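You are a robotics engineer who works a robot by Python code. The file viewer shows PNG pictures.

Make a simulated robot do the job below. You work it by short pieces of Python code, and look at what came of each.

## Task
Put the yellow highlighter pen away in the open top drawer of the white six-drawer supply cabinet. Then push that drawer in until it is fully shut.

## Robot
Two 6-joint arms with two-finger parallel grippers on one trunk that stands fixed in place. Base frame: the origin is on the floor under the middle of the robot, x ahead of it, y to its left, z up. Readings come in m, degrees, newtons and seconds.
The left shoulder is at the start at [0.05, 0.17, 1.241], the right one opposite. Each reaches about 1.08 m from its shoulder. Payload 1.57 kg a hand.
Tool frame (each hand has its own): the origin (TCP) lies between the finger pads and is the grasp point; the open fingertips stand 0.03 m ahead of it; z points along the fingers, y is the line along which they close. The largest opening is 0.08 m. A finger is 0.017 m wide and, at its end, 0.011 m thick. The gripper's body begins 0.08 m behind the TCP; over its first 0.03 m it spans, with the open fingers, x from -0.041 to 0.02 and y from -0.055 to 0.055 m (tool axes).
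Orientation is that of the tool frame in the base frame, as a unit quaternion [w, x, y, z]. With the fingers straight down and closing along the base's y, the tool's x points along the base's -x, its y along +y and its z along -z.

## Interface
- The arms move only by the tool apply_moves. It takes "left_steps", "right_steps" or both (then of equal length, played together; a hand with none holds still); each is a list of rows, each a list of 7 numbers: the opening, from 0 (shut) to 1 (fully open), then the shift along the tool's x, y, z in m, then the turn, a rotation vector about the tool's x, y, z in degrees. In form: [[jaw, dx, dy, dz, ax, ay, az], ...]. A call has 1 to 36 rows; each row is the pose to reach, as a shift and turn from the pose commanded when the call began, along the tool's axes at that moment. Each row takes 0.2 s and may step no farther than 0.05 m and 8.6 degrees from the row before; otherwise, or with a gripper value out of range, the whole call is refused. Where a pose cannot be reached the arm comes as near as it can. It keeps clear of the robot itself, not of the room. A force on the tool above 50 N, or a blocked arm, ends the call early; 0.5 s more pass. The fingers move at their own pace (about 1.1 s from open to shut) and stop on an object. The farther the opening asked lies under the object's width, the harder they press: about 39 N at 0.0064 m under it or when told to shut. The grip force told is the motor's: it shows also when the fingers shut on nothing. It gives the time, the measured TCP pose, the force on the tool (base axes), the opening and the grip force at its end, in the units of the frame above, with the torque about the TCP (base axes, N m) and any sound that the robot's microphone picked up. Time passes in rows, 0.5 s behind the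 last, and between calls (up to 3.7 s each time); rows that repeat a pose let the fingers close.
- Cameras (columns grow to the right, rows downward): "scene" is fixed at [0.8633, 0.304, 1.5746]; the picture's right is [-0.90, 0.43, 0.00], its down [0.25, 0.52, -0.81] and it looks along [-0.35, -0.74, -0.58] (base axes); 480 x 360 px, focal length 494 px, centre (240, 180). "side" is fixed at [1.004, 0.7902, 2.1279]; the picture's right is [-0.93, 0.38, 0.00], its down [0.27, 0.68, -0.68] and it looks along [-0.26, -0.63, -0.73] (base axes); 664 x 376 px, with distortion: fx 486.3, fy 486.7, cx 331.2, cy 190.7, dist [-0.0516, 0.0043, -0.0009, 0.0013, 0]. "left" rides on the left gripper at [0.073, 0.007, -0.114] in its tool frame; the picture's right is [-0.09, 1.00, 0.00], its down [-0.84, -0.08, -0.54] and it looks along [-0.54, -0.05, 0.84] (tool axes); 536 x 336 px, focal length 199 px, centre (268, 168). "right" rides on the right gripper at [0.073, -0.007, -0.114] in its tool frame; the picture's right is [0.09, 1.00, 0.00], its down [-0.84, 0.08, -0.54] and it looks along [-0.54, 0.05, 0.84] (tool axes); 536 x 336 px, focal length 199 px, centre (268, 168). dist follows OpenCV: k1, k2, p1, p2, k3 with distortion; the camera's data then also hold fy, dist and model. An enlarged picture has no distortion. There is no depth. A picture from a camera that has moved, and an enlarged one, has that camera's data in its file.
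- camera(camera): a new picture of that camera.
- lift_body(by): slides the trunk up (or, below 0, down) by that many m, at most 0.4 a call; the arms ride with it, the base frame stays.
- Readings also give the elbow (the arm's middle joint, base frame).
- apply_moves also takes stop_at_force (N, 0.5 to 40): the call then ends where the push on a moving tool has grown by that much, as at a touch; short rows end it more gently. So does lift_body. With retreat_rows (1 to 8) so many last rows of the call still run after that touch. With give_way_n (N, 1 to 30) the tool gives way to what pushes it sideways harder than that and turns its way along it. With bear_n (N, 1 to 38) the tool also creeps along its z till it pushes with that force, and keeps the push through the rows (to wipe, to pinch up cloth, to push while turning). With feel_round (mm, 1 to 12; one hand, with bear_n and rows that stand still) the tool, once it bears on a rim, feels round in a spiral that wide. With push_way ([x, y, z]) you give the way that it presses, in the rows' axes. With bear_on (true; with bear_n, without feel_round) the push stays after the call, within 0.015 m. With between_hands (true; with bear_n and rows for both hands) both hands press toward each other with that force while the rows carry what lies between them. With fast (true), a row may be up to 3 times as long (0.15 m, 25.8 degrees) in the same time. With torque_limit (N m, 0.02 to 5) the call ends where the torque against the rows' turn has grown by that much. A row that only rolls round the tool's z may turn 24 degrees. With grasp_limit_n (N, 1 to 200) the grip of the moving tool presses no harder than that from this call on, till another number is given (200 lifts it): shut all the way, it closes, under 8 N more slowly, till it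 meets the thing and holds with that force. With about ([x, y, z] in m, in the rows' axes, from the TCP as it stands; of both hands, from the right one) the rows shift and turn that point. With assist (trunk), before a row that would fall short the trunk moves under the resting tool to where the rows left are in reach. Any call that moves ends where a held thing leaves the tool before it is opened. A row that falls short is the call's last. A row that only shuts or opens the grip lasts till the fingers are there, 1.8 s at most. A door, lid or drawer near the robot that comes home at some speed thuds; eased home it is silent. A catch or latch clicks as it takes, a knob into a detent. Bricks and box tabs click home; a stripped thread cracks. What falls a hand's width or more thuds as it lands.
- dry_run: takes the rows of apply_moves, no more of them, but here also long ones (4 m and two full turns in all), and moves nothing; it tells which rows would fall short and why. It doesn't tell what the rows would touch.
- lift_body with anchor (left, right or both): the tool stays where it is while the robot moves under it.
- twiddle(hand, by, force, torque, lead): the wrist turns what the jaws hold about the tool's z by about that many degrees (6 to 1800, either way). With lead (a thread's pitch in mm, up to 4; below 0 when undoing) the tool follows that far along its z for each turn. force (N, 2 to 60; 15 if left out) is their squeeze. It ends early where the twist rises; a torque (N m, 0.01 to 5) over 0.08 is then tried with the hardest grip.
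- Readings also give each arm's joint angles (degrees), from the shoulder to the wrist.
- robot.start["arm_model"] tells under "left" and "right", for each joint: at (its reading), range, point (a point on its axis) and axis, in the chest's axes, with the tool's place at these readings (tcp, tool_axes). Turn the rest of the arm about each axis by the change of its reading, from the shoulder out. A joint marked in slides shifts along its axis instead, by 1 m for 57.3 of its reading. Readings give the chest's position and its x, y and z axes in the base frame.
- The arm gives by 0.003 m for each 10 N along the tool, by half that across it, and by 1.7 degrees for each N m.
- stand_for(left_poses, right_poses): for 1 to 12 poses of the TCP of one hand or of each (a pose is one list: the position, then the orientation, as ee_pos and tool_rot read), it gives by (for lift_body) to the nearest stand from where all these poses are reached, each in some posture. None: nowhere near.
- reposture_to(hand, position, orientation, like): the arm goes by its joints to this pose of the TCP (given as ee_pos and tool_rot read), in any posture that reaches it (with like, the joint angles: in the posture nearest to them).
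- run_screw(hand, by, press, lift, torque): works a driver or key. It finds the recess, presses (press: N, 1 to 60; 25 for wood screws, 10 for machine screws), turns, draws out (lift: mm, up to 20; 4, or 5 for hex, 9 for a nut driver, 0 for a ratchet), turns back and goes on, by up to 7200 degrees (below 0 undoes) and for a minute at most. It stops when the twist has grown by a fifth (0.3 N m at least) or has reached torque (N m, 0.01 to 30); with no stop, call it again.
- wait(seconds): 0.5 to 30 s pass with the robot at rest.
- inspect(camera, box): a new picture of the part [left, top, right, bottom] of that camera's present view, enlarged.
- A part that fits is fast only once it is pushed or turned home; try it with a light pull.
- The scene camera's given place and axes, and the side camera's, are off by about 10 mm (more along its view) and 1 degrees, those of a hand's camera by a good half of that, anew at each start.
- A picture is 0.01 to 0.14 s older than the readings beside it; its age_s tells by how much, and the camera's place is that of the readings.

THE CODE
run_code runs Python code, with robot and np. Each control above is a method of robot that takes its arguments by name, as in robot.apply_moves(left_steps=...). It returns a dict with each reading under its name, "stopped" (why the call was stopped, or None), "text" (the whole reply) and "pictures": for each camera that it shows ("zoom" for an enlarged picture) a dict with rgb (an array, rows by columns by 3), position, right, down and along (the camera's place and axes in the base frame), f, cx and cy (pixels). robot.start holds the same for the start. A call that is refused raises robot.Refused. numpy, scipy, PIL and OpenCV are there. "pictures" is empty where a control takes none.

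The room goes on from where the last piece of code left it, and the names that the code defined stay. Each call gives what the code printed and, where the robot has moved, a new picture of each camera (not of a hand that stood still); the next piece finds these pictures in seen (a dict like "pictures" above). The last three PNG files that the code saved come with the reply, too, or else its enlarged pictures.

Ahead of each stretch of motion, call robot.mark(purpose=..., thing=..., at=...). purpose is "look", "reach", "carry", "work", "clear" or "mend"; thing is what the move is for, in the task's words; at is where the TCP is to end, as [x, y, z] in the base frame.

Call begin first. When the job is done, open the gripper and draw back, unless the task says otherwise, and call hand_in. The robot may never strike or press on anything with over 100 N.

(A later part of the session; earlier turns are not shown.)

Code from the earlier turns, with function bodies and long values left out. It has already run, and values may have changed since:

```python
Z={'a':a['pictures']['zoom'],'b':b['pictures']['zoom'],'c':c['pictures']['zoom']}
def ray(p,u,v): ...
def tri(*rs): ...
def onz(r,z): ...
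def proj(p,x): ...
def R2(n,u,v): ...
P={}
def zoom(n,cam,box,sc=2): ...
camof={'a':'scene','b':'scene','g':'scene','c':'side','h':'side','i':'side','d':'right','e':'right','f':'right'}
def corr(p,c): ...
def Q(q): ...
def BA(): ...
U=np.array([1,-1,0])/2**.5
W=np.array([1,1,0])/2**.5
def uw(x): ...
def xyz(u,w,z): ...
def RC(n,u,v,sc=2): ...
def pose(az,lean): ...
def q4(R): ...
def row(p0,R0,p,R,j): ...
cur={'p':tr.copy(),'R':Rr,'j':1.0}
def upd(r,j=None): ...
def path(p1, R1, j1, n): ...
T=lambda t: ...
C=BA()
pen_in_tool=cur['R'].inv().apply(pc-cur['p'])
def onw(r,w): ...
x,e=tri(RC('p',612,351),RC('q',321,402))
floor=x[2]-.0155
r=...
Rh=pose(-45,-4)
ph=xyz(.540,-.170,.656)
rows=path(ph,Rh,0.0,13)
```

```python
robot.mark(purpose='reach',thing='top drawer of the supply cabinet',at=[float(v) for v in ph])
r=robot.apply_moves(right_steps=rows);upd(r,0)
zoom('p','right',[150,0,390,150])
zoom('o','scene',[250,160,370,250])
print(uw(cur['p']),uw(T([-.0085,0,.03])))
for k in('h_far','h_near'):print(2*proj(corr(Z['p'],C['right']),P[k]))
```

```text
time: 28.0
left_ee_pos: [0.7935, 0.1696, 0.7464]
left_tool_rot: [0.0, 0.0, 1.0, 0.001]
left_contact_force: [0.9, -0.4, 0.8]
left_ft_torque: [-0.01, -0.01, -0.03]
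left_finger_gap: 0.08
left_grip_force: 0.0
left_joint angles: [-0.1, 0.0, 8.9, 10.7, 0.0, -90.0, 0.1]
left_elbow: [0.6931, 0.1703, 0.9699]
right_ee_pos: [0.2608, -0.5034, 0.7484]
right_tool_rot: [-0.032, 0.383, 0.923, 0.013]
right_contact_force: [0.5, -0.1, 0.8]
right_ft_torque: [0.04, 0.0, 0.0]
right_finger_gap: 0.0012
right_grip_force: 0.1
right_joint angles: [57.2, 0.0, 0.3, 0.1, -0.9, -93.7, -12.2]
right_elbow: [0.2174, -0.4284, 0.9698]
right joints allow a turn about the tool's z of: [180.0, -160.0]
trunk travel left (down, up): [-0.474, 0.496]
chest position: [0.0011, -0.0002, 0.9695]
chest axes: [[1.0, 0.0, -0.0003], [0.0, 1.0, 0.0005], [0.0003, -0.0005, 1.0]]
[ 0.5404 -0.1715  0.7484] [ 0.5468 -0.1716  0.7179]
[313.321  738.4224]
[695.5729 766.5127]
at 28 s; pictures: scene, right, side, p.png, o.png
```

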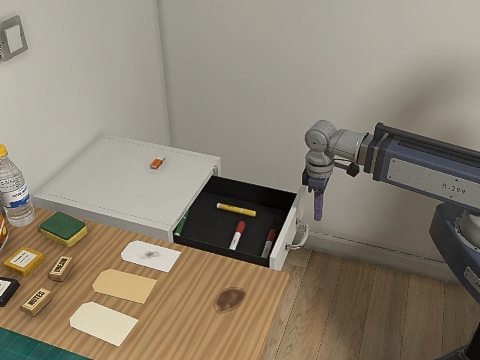

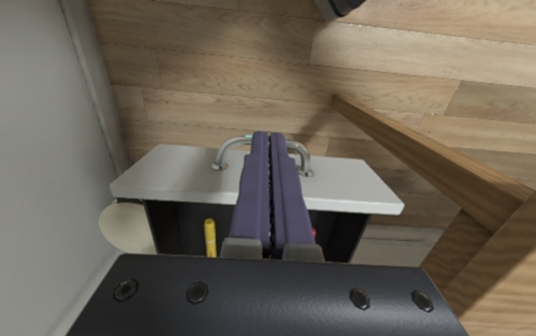

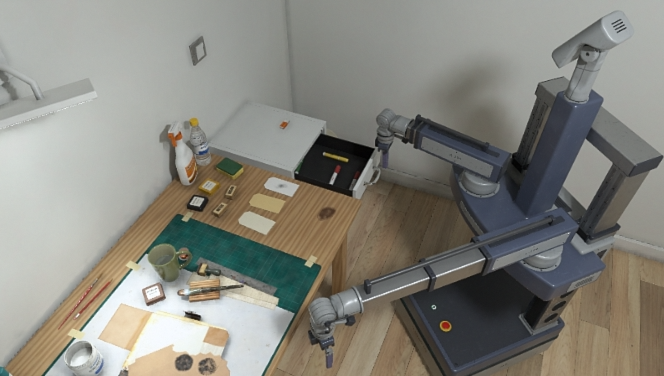

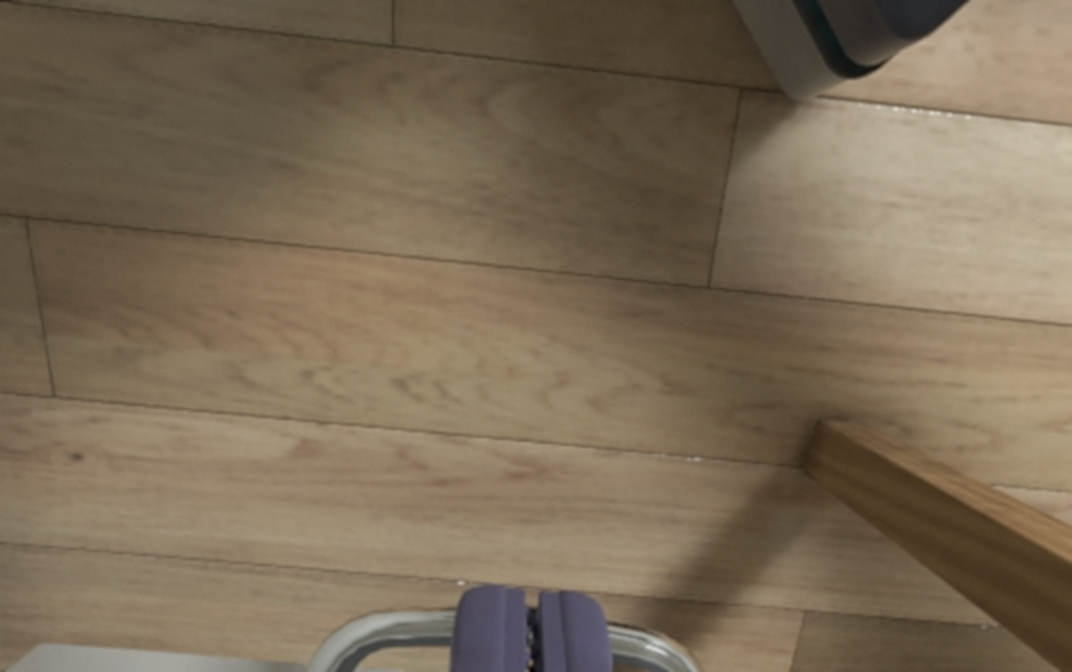

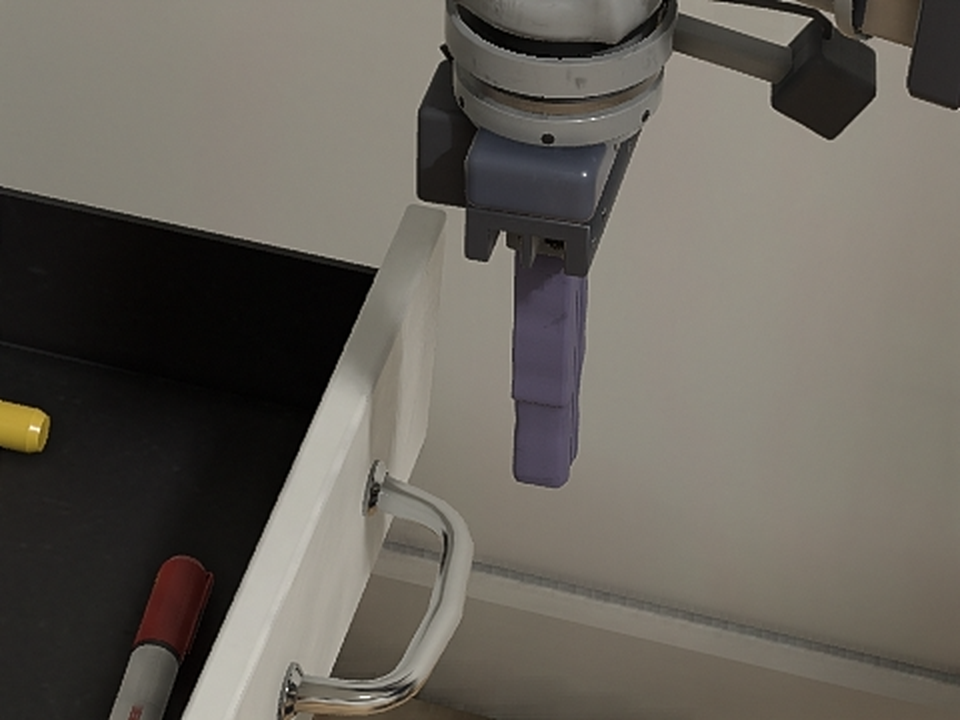

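```python
zoom('p','right',[100,80,420,280])
for k in('h_far','h_near'):print(2*proj(corr(Z['p'],C['right']),P[k]))
print([uw(onz(RC('o',*q),.642)) for q in [(474,545),(466,610),(440,665)]])
```

```text
[402.5047 286.8148]
[689.2581 307.8872]
[array([ 0.5645, -0.2089,  0.642 ]), array([ 0.5593, -0.1755,  0.642 ]), array([ 0.5611, -0.1461,  0.642 ])]
at 28 s; pictures: p.png
```

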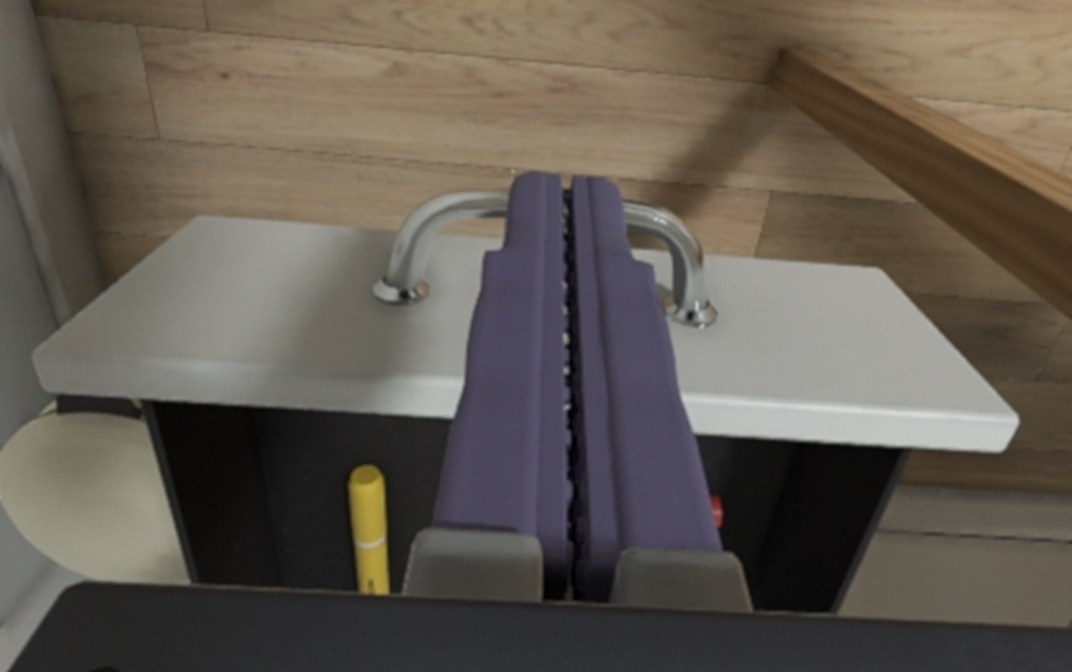

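```python
print([uw(onz(RC('p',*q),.642)) for q in [(500,191),(630,201),(401,291),(692,313)]])
print([uw(onz(RC('p',*q),.691)) for q in [(33,355),(1019,419)]])
r=robot.lift_body(by=-.093);upd(r)
if r['stopped'] is None and np.linalg.norm(r['right_contact_force'])<3:
    p1=cur['p']+U*.272
    robot.mark(purpose='work',thing='top drawer of the supply cabinet',at=[float(v) for v in cur['p']+U*.296])
    rows=path(p1,cur['R'],0,24)
    t=robot.dry_run(right_steps=rows)['text'];print(t)
    if t.startswith('every'):
        r=robot.apply_moves(right_steps=rows);upd(r)
print(uw(cur['p']))
zoom('o','scene',[140,140,280,245])
```

```text
[array([ 0.5649, -0.1904,  0.642 ]), array([ 0.5645, -0.145 ,  0.642 ]), array([ 0.6079, -0.2256,  0.642 ]), array([ 0.6077, -0.1148,  0.642 ])]
[array([ 0.6122, -0.3278,  0.691 ]), array([ 0.6101, -0.0137,  0.691 ])]
time: 29.7
left_ee_pos: [0.7928, 0.1689, 0.6548]
left_tool_rot: [0.0, 0.0, 1.0, 0.001]
left_contact_force: [0.1, -0.5, 0.0]
left_ft_torque: [0.04, 0.01, 0.02]
left_finger_gap: 0.08
left_grip_force: 0.0
left_joint angles: [-0.1, 0.0, 8.9, 10.7, 0.0, -90.0, 0.1]
left_elbow: [0.6916, 0.1656, 0.8764]
right_ee_pos: [0.2603, -0.5022, 0.6546]
right_tool_rot: [-0.03, 0.382, 0.923, 0.012]
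right_contact_force: [-0.1, 0.3, -0.3]
right_ft_torque: [-0.02, 0.04, 0.0]
right_finger_gap: 0.0012
right_grip_force: 0.0
right_joint angles: [57.2, 0.0, 0.2, 0.2, -0.9, -93.7, -12.2]
right_elbow: [0.2157, -0.4278, 0.879]
trunk travel left (down, up): [-0.381, 0.589]
chest position: [-0.0002, -0.0001, 0.8745]
chest axes: [[1.0, 0.0, -0.0002], [0.0, 1.0, 0.0005], [0.0002, -0.0005, 1.0]]
every row is in reach
time: 34.8
left_ee_pos: [0.7929, 0.1688, 0.6547]
left_tool_rot: [0.0, 0.0, 1.0, 0.001]
left_contact_force: [0.2, 0.1, 0.7]
left_ft_torque: [0.01, -0.01, 0.01]
left_finger_gap: 0.08
left_grip_force: 0.0
left_joint angles: [-0.1, 0.0, 8.9, 10.7, 0.0, -90.0, 0.1]
left_elbow: [0.6916, 0.1656, 0.8764]
right_ee_pos: [0.452, -0.6942, 0.6552]
right_tool_rot: [-0.034, 0.383, 0.923, 0.013]
right_contact_force: [-2.7, 1.6, 0.0]
right_ft_torque: [0.0, 0.03, -0.04]
right_finger_gap: 0.0
right_grip_force: 30.3
right_joint angles: [52.3, 0.0, 7.9, 7.8, -0.7, -94.0, -7.2]
right_elbow: [0.4005, -0.6225, 0.8769]
right joints allow a turn about the tool's z of: [180.0, -160.0]
trunk travel left (down, up): [-0.381, 0.589]
chest position: [-0.0001, -0.0002, 0.8745]
chest axes: [[1.0, 0.0, -0.0003], [0.0, 1.0, 0.0006], [0.0003, -0.0006, 1.0]]
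[ 0.8105 -0.1713  0.6552]
at 35 s; pictures: scene, right, left, side, o.png
```

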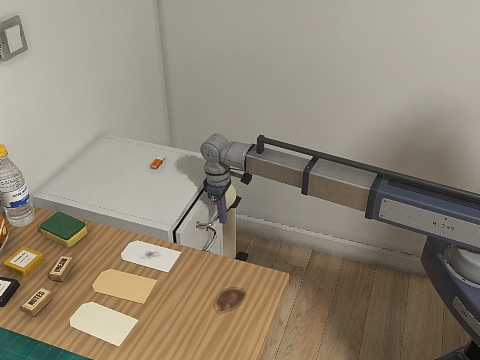

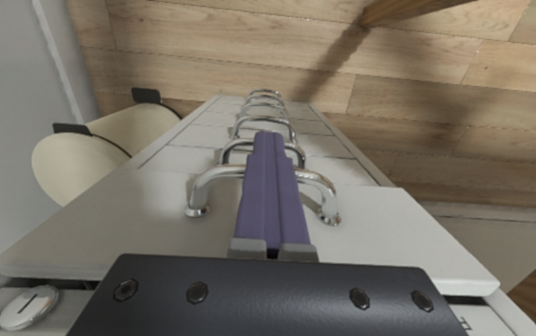

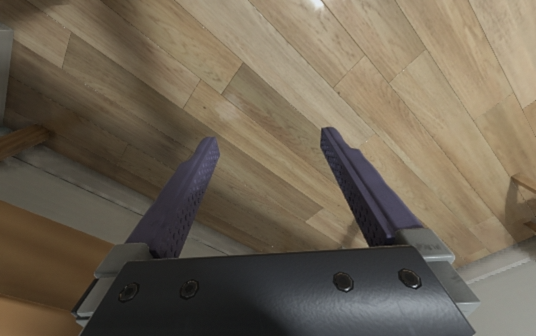

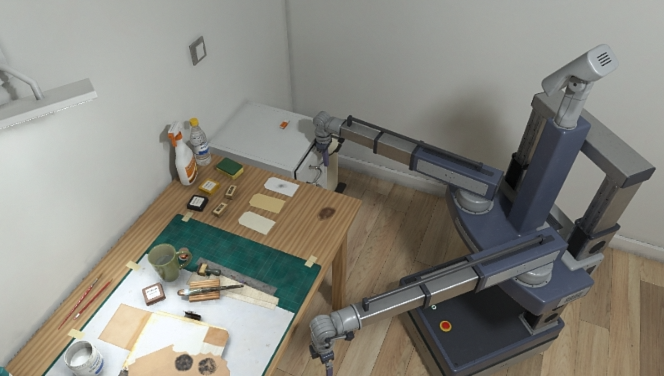

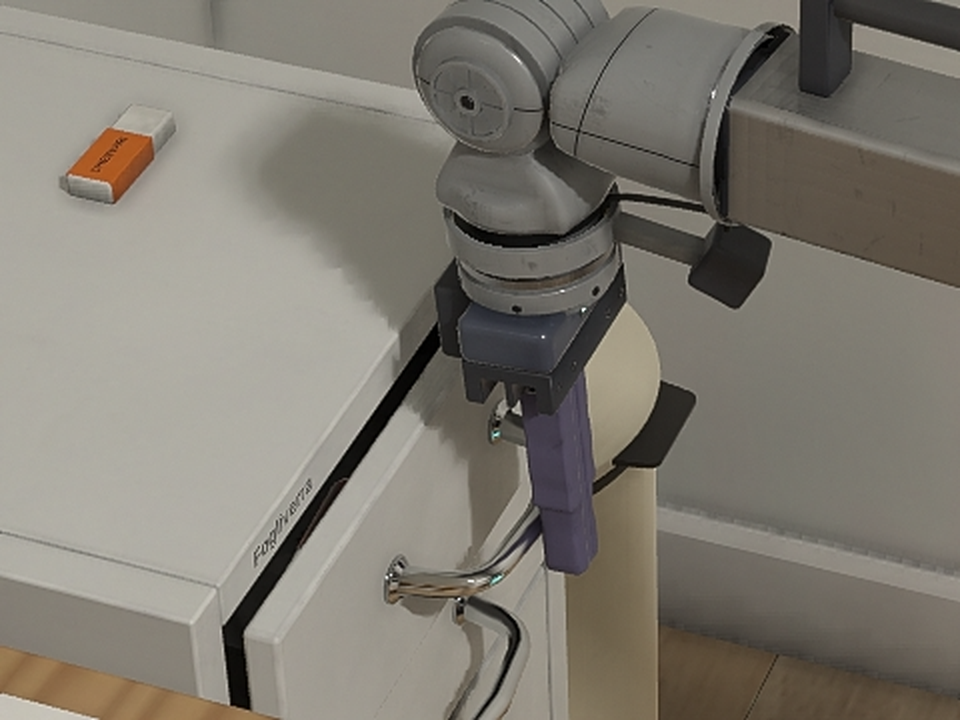

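```python
print('handle foot',uw(onz(RC('o',394,580),.642)))
rows=[[float(v) for v in row(cur['p'],cur['R'],cur['p']+U*.0025*i,cur['R'],0)] for i in range(1,15)]
r=robot.apply_moves(right_steps=rows,stop_at_force=10);upd(r)
print(uw(cur['p']))
zoom('o','scene',[150,180,240,255])
zoom('p','right',[0,0,536,336])
zoom('q','side',[270,125,376,195]);camof['q']='side'
```

```text
handle foot [ 0.8652 -0.1157  0.642 ]
time: 37.6
left_ee_pos: [0.7932, 0.17, 0.6555]
left_tool_rot: [0.0, 0.0, 1.0, 0.001]
left_contact_force: [0.0, 0.5, 0.9]
left_ft_torque: [-0.01, 0.01, -0.02]
left_finger_gap: 0.08
left_grip_force: 0.0
left_joint angles: [0.0, 0.0, 8.9, 10.7, 0.0, -90.0, 0.0]
left_elbow: [0.6926, 0.1693, 0.875]
right_ee_pos: [0.4666, -0.7091, 0.6551]
right_tool_rot: [-0.034, 0.382, 0.923, 0.014]
right_contact_force: [-2.2, 2.0, -0.9]
right_ft_torque: [0.01, 0.01, 0.03]
right_finger_gap: 0.0
right_grip_force: 30.5
right_joint angles: [52.0, 0.0, 8.5, 8.5, -0.6, -94.1, -7.0]
right_elbow: [0.4169, -0.64, 0.8751]
right joints allow a turn about the tool's z of: [180.0, -160.0]
trunk travel left (down, up): [-0.38, 0.59]
chest position: [-0.0, -0.0003, 0.8745]
chest axes: [[1.0, 0.0001, -0.0004], [-0.0001, 1.0, 0.0007], [0.0004, -0.0007, 1.0]]
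heard: click
stopped in row 11 (right hand): the force on the tool changed by as much as was asked; the commanded pose now lies on the row's line, as far along as the tool got
[ 0.8313 -0.1715  0.6551]
at 38 s; pictures: scene, right, side, o.png, p.png, q.png
```

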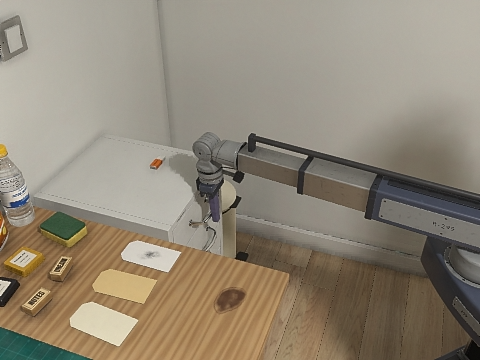

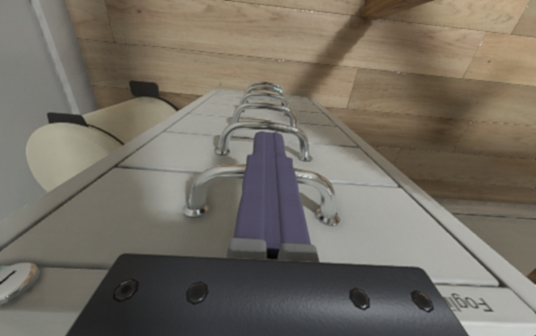

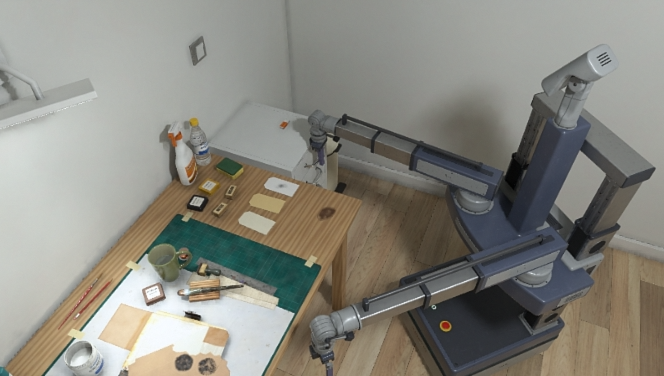

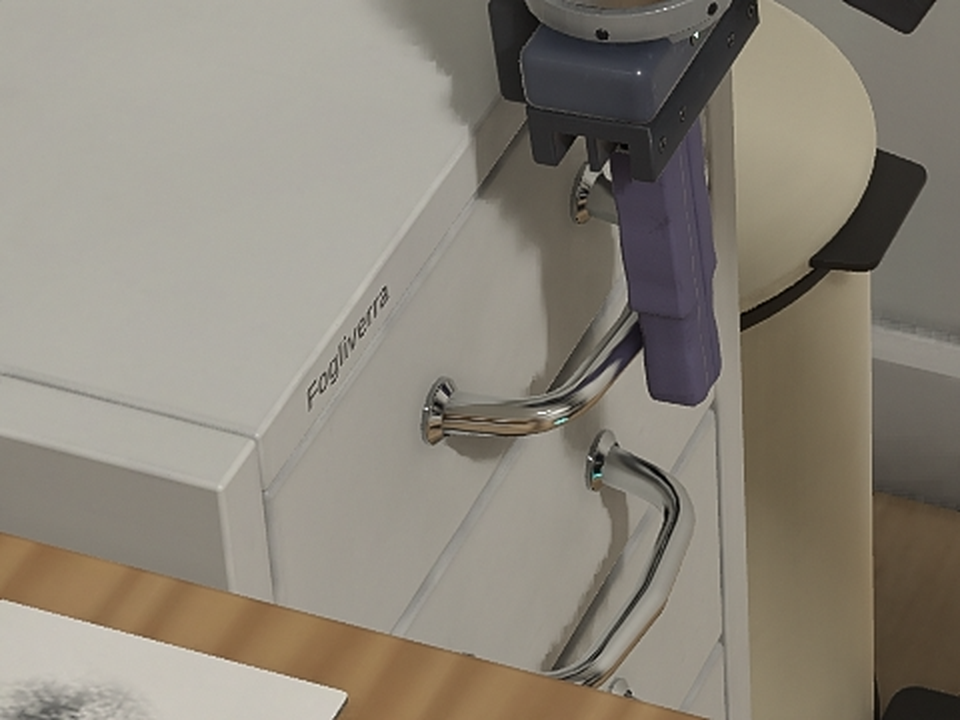

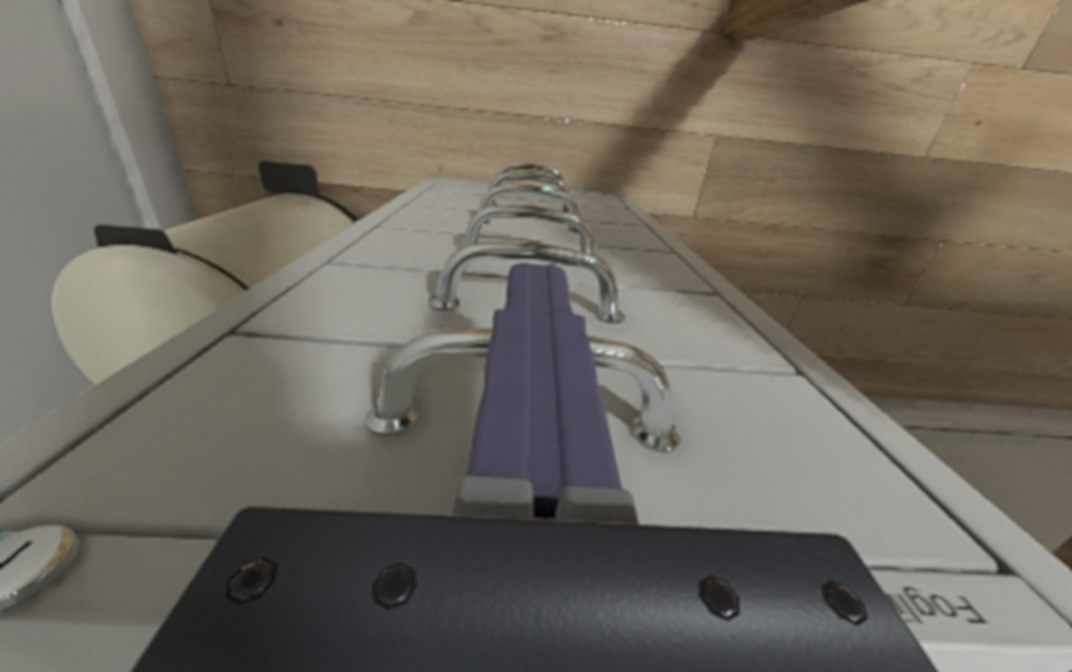

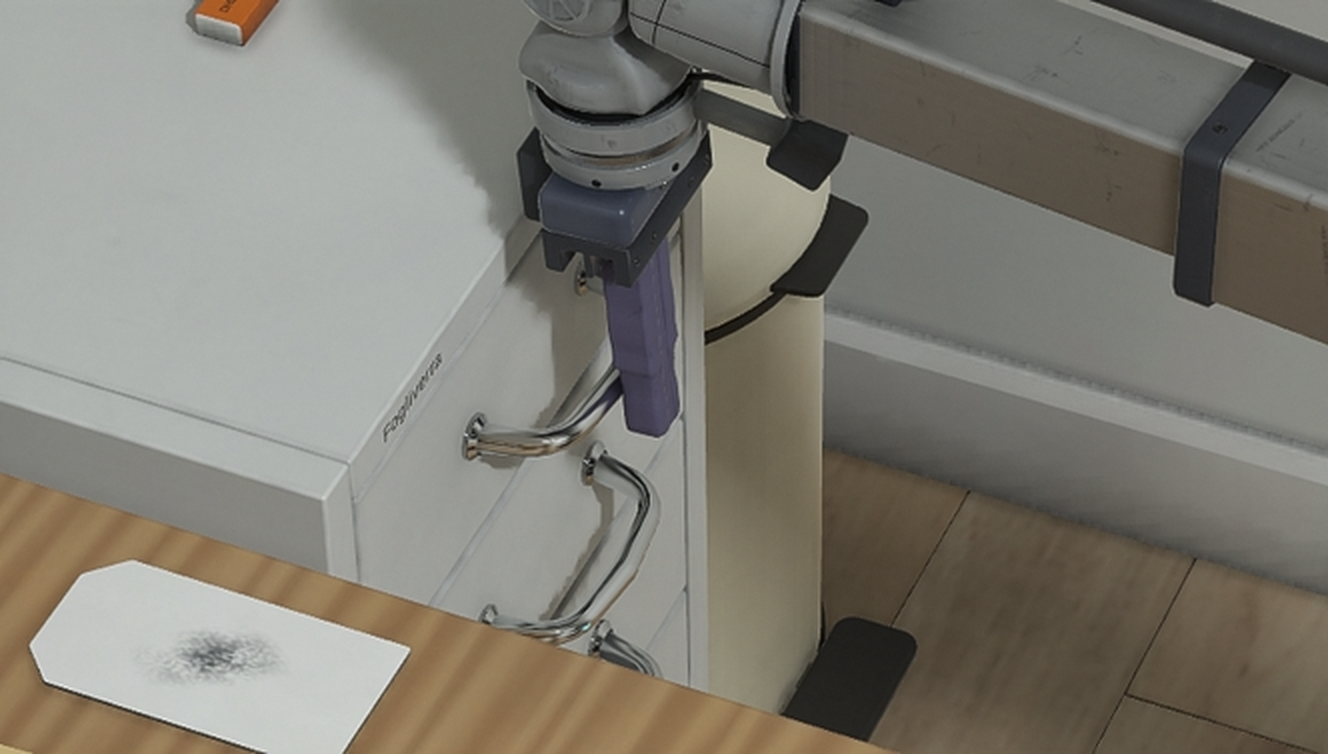

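```python
p1=cur['p']-U*.16
robot.mark(purpose='clear',thing='top drawer of the supply cabinet',at=[float(v) for v in p1])
rows=path(p1,cur['R'],1,10)
for i,rw in enumerate(rows): rw[0]=float(np.clip((i-1)/6,0,1))
r=robot.apply_moves(right_steps=rows);upd(r,1)
zoom('o','scene',[150,150,270,255])
zoom('p','right',[110,100,430,300])
zoom('q','side',[150,90,400,230])
```

```text
time: 40.2
left_ee_pos: [0.7931, 0.1701, 0.6555]
left_tool_rot: [0.0, 0.0, 1.0, 0.001]
left_contact_force: [-0.6, 0.5, 0.4]
left_ft_torque: [0.05, -0.01, 0.02]
left_finger_gap: 0.08
left_grip_force: 0.1
left_joint angles: [0.0, 0.0, 8.9, 10.7, 0.0, -90.0, 0.0]
left_elbow: [0.6926, 0.1693, 0.875]
right_ee_pos: [0.3536, -0.5969, 0.6546]
right_tool_rot: [-0.032, 0.383, 0.923, 0.013]
right_contact_force: [-0.1, -0.1, 0.3]
right_ft_torque: [-0.01, -0.01, -0.02]
right_finger_gap: 0.0797
right_grip_force: 0.1
right_joint angles: [54.3, 0.0, 4.0, 3.9, -0.7, -93.8, -9.3]
right_elbow: [0.3049, -0.5236, 0.8759]
right joints allow a turn about the tool's z of: [0.0, 0.0]
trunk travel left (down, up): [-0.38, 0.59]
chest position: [-0.0001, -0.0002, 0.8745]
chest axes: [[1.0, 0.0, -0.0004], [0.0, 1.0, 0.0006], [0.0004, -0.0006, 1.0]]
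at 40 s; pictures: scene, right, side, o.png, p.png, q.png
```

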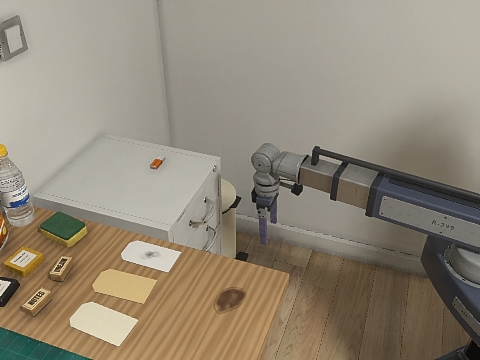

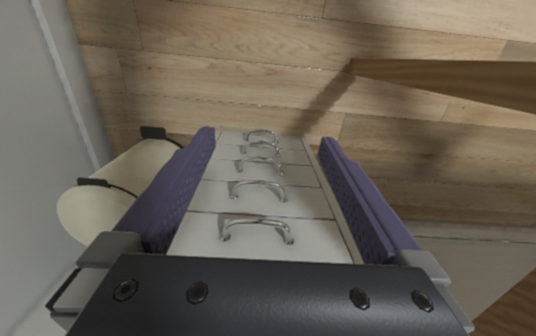

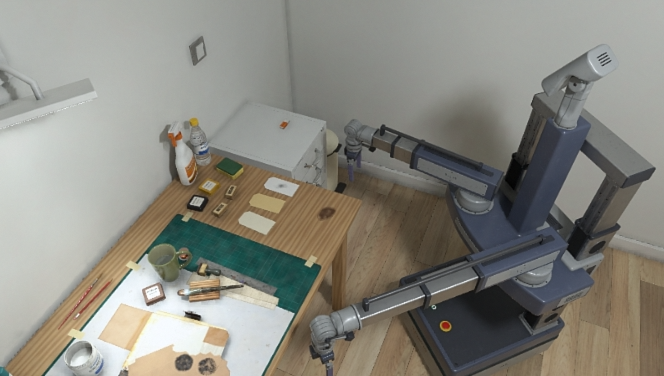

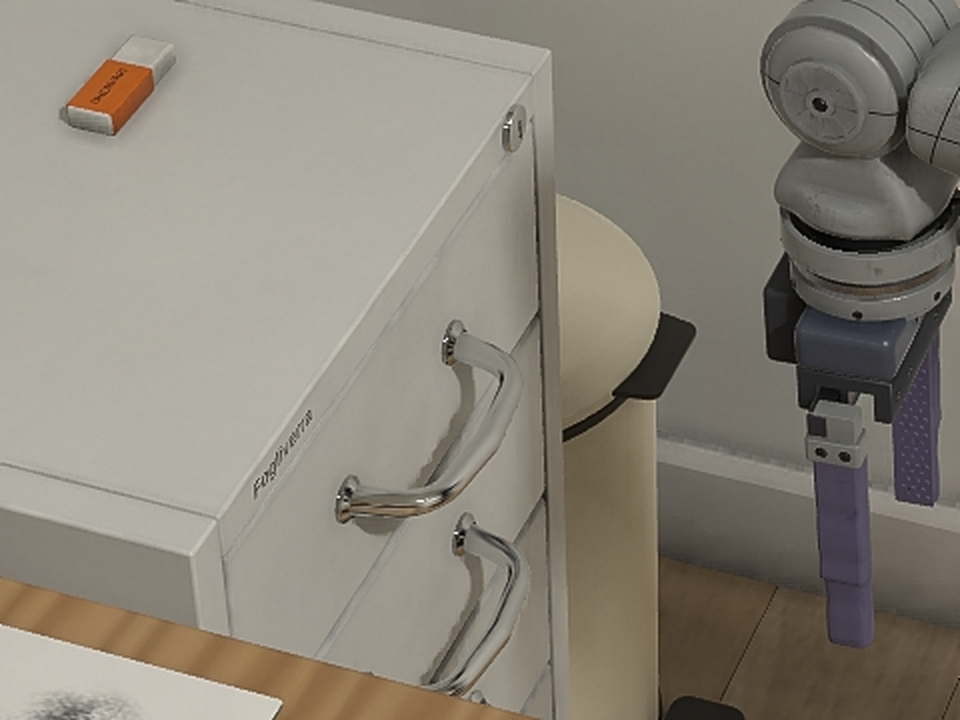

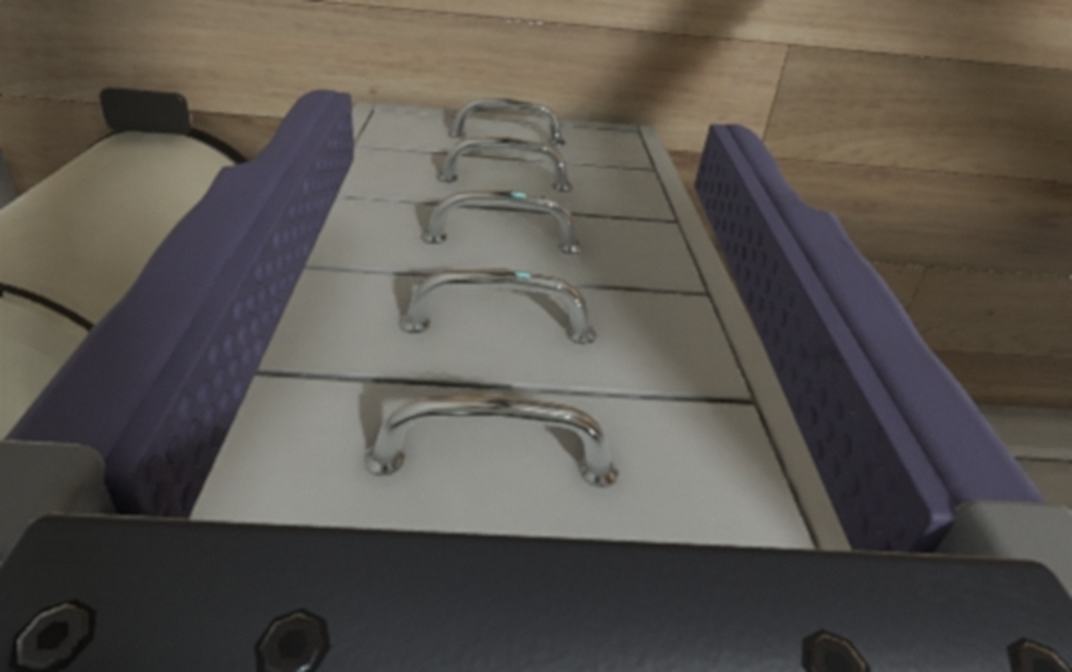

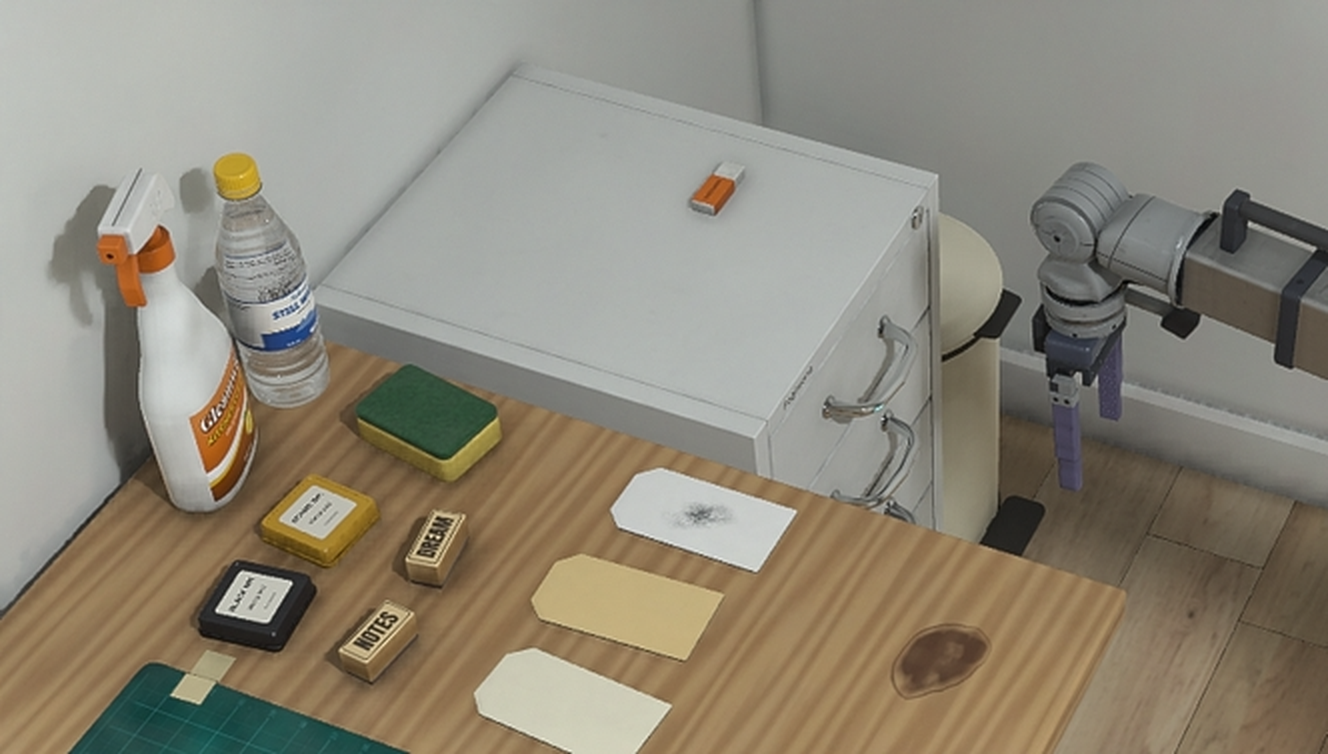

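Request:
hand_in()

```text
Handed in.
```

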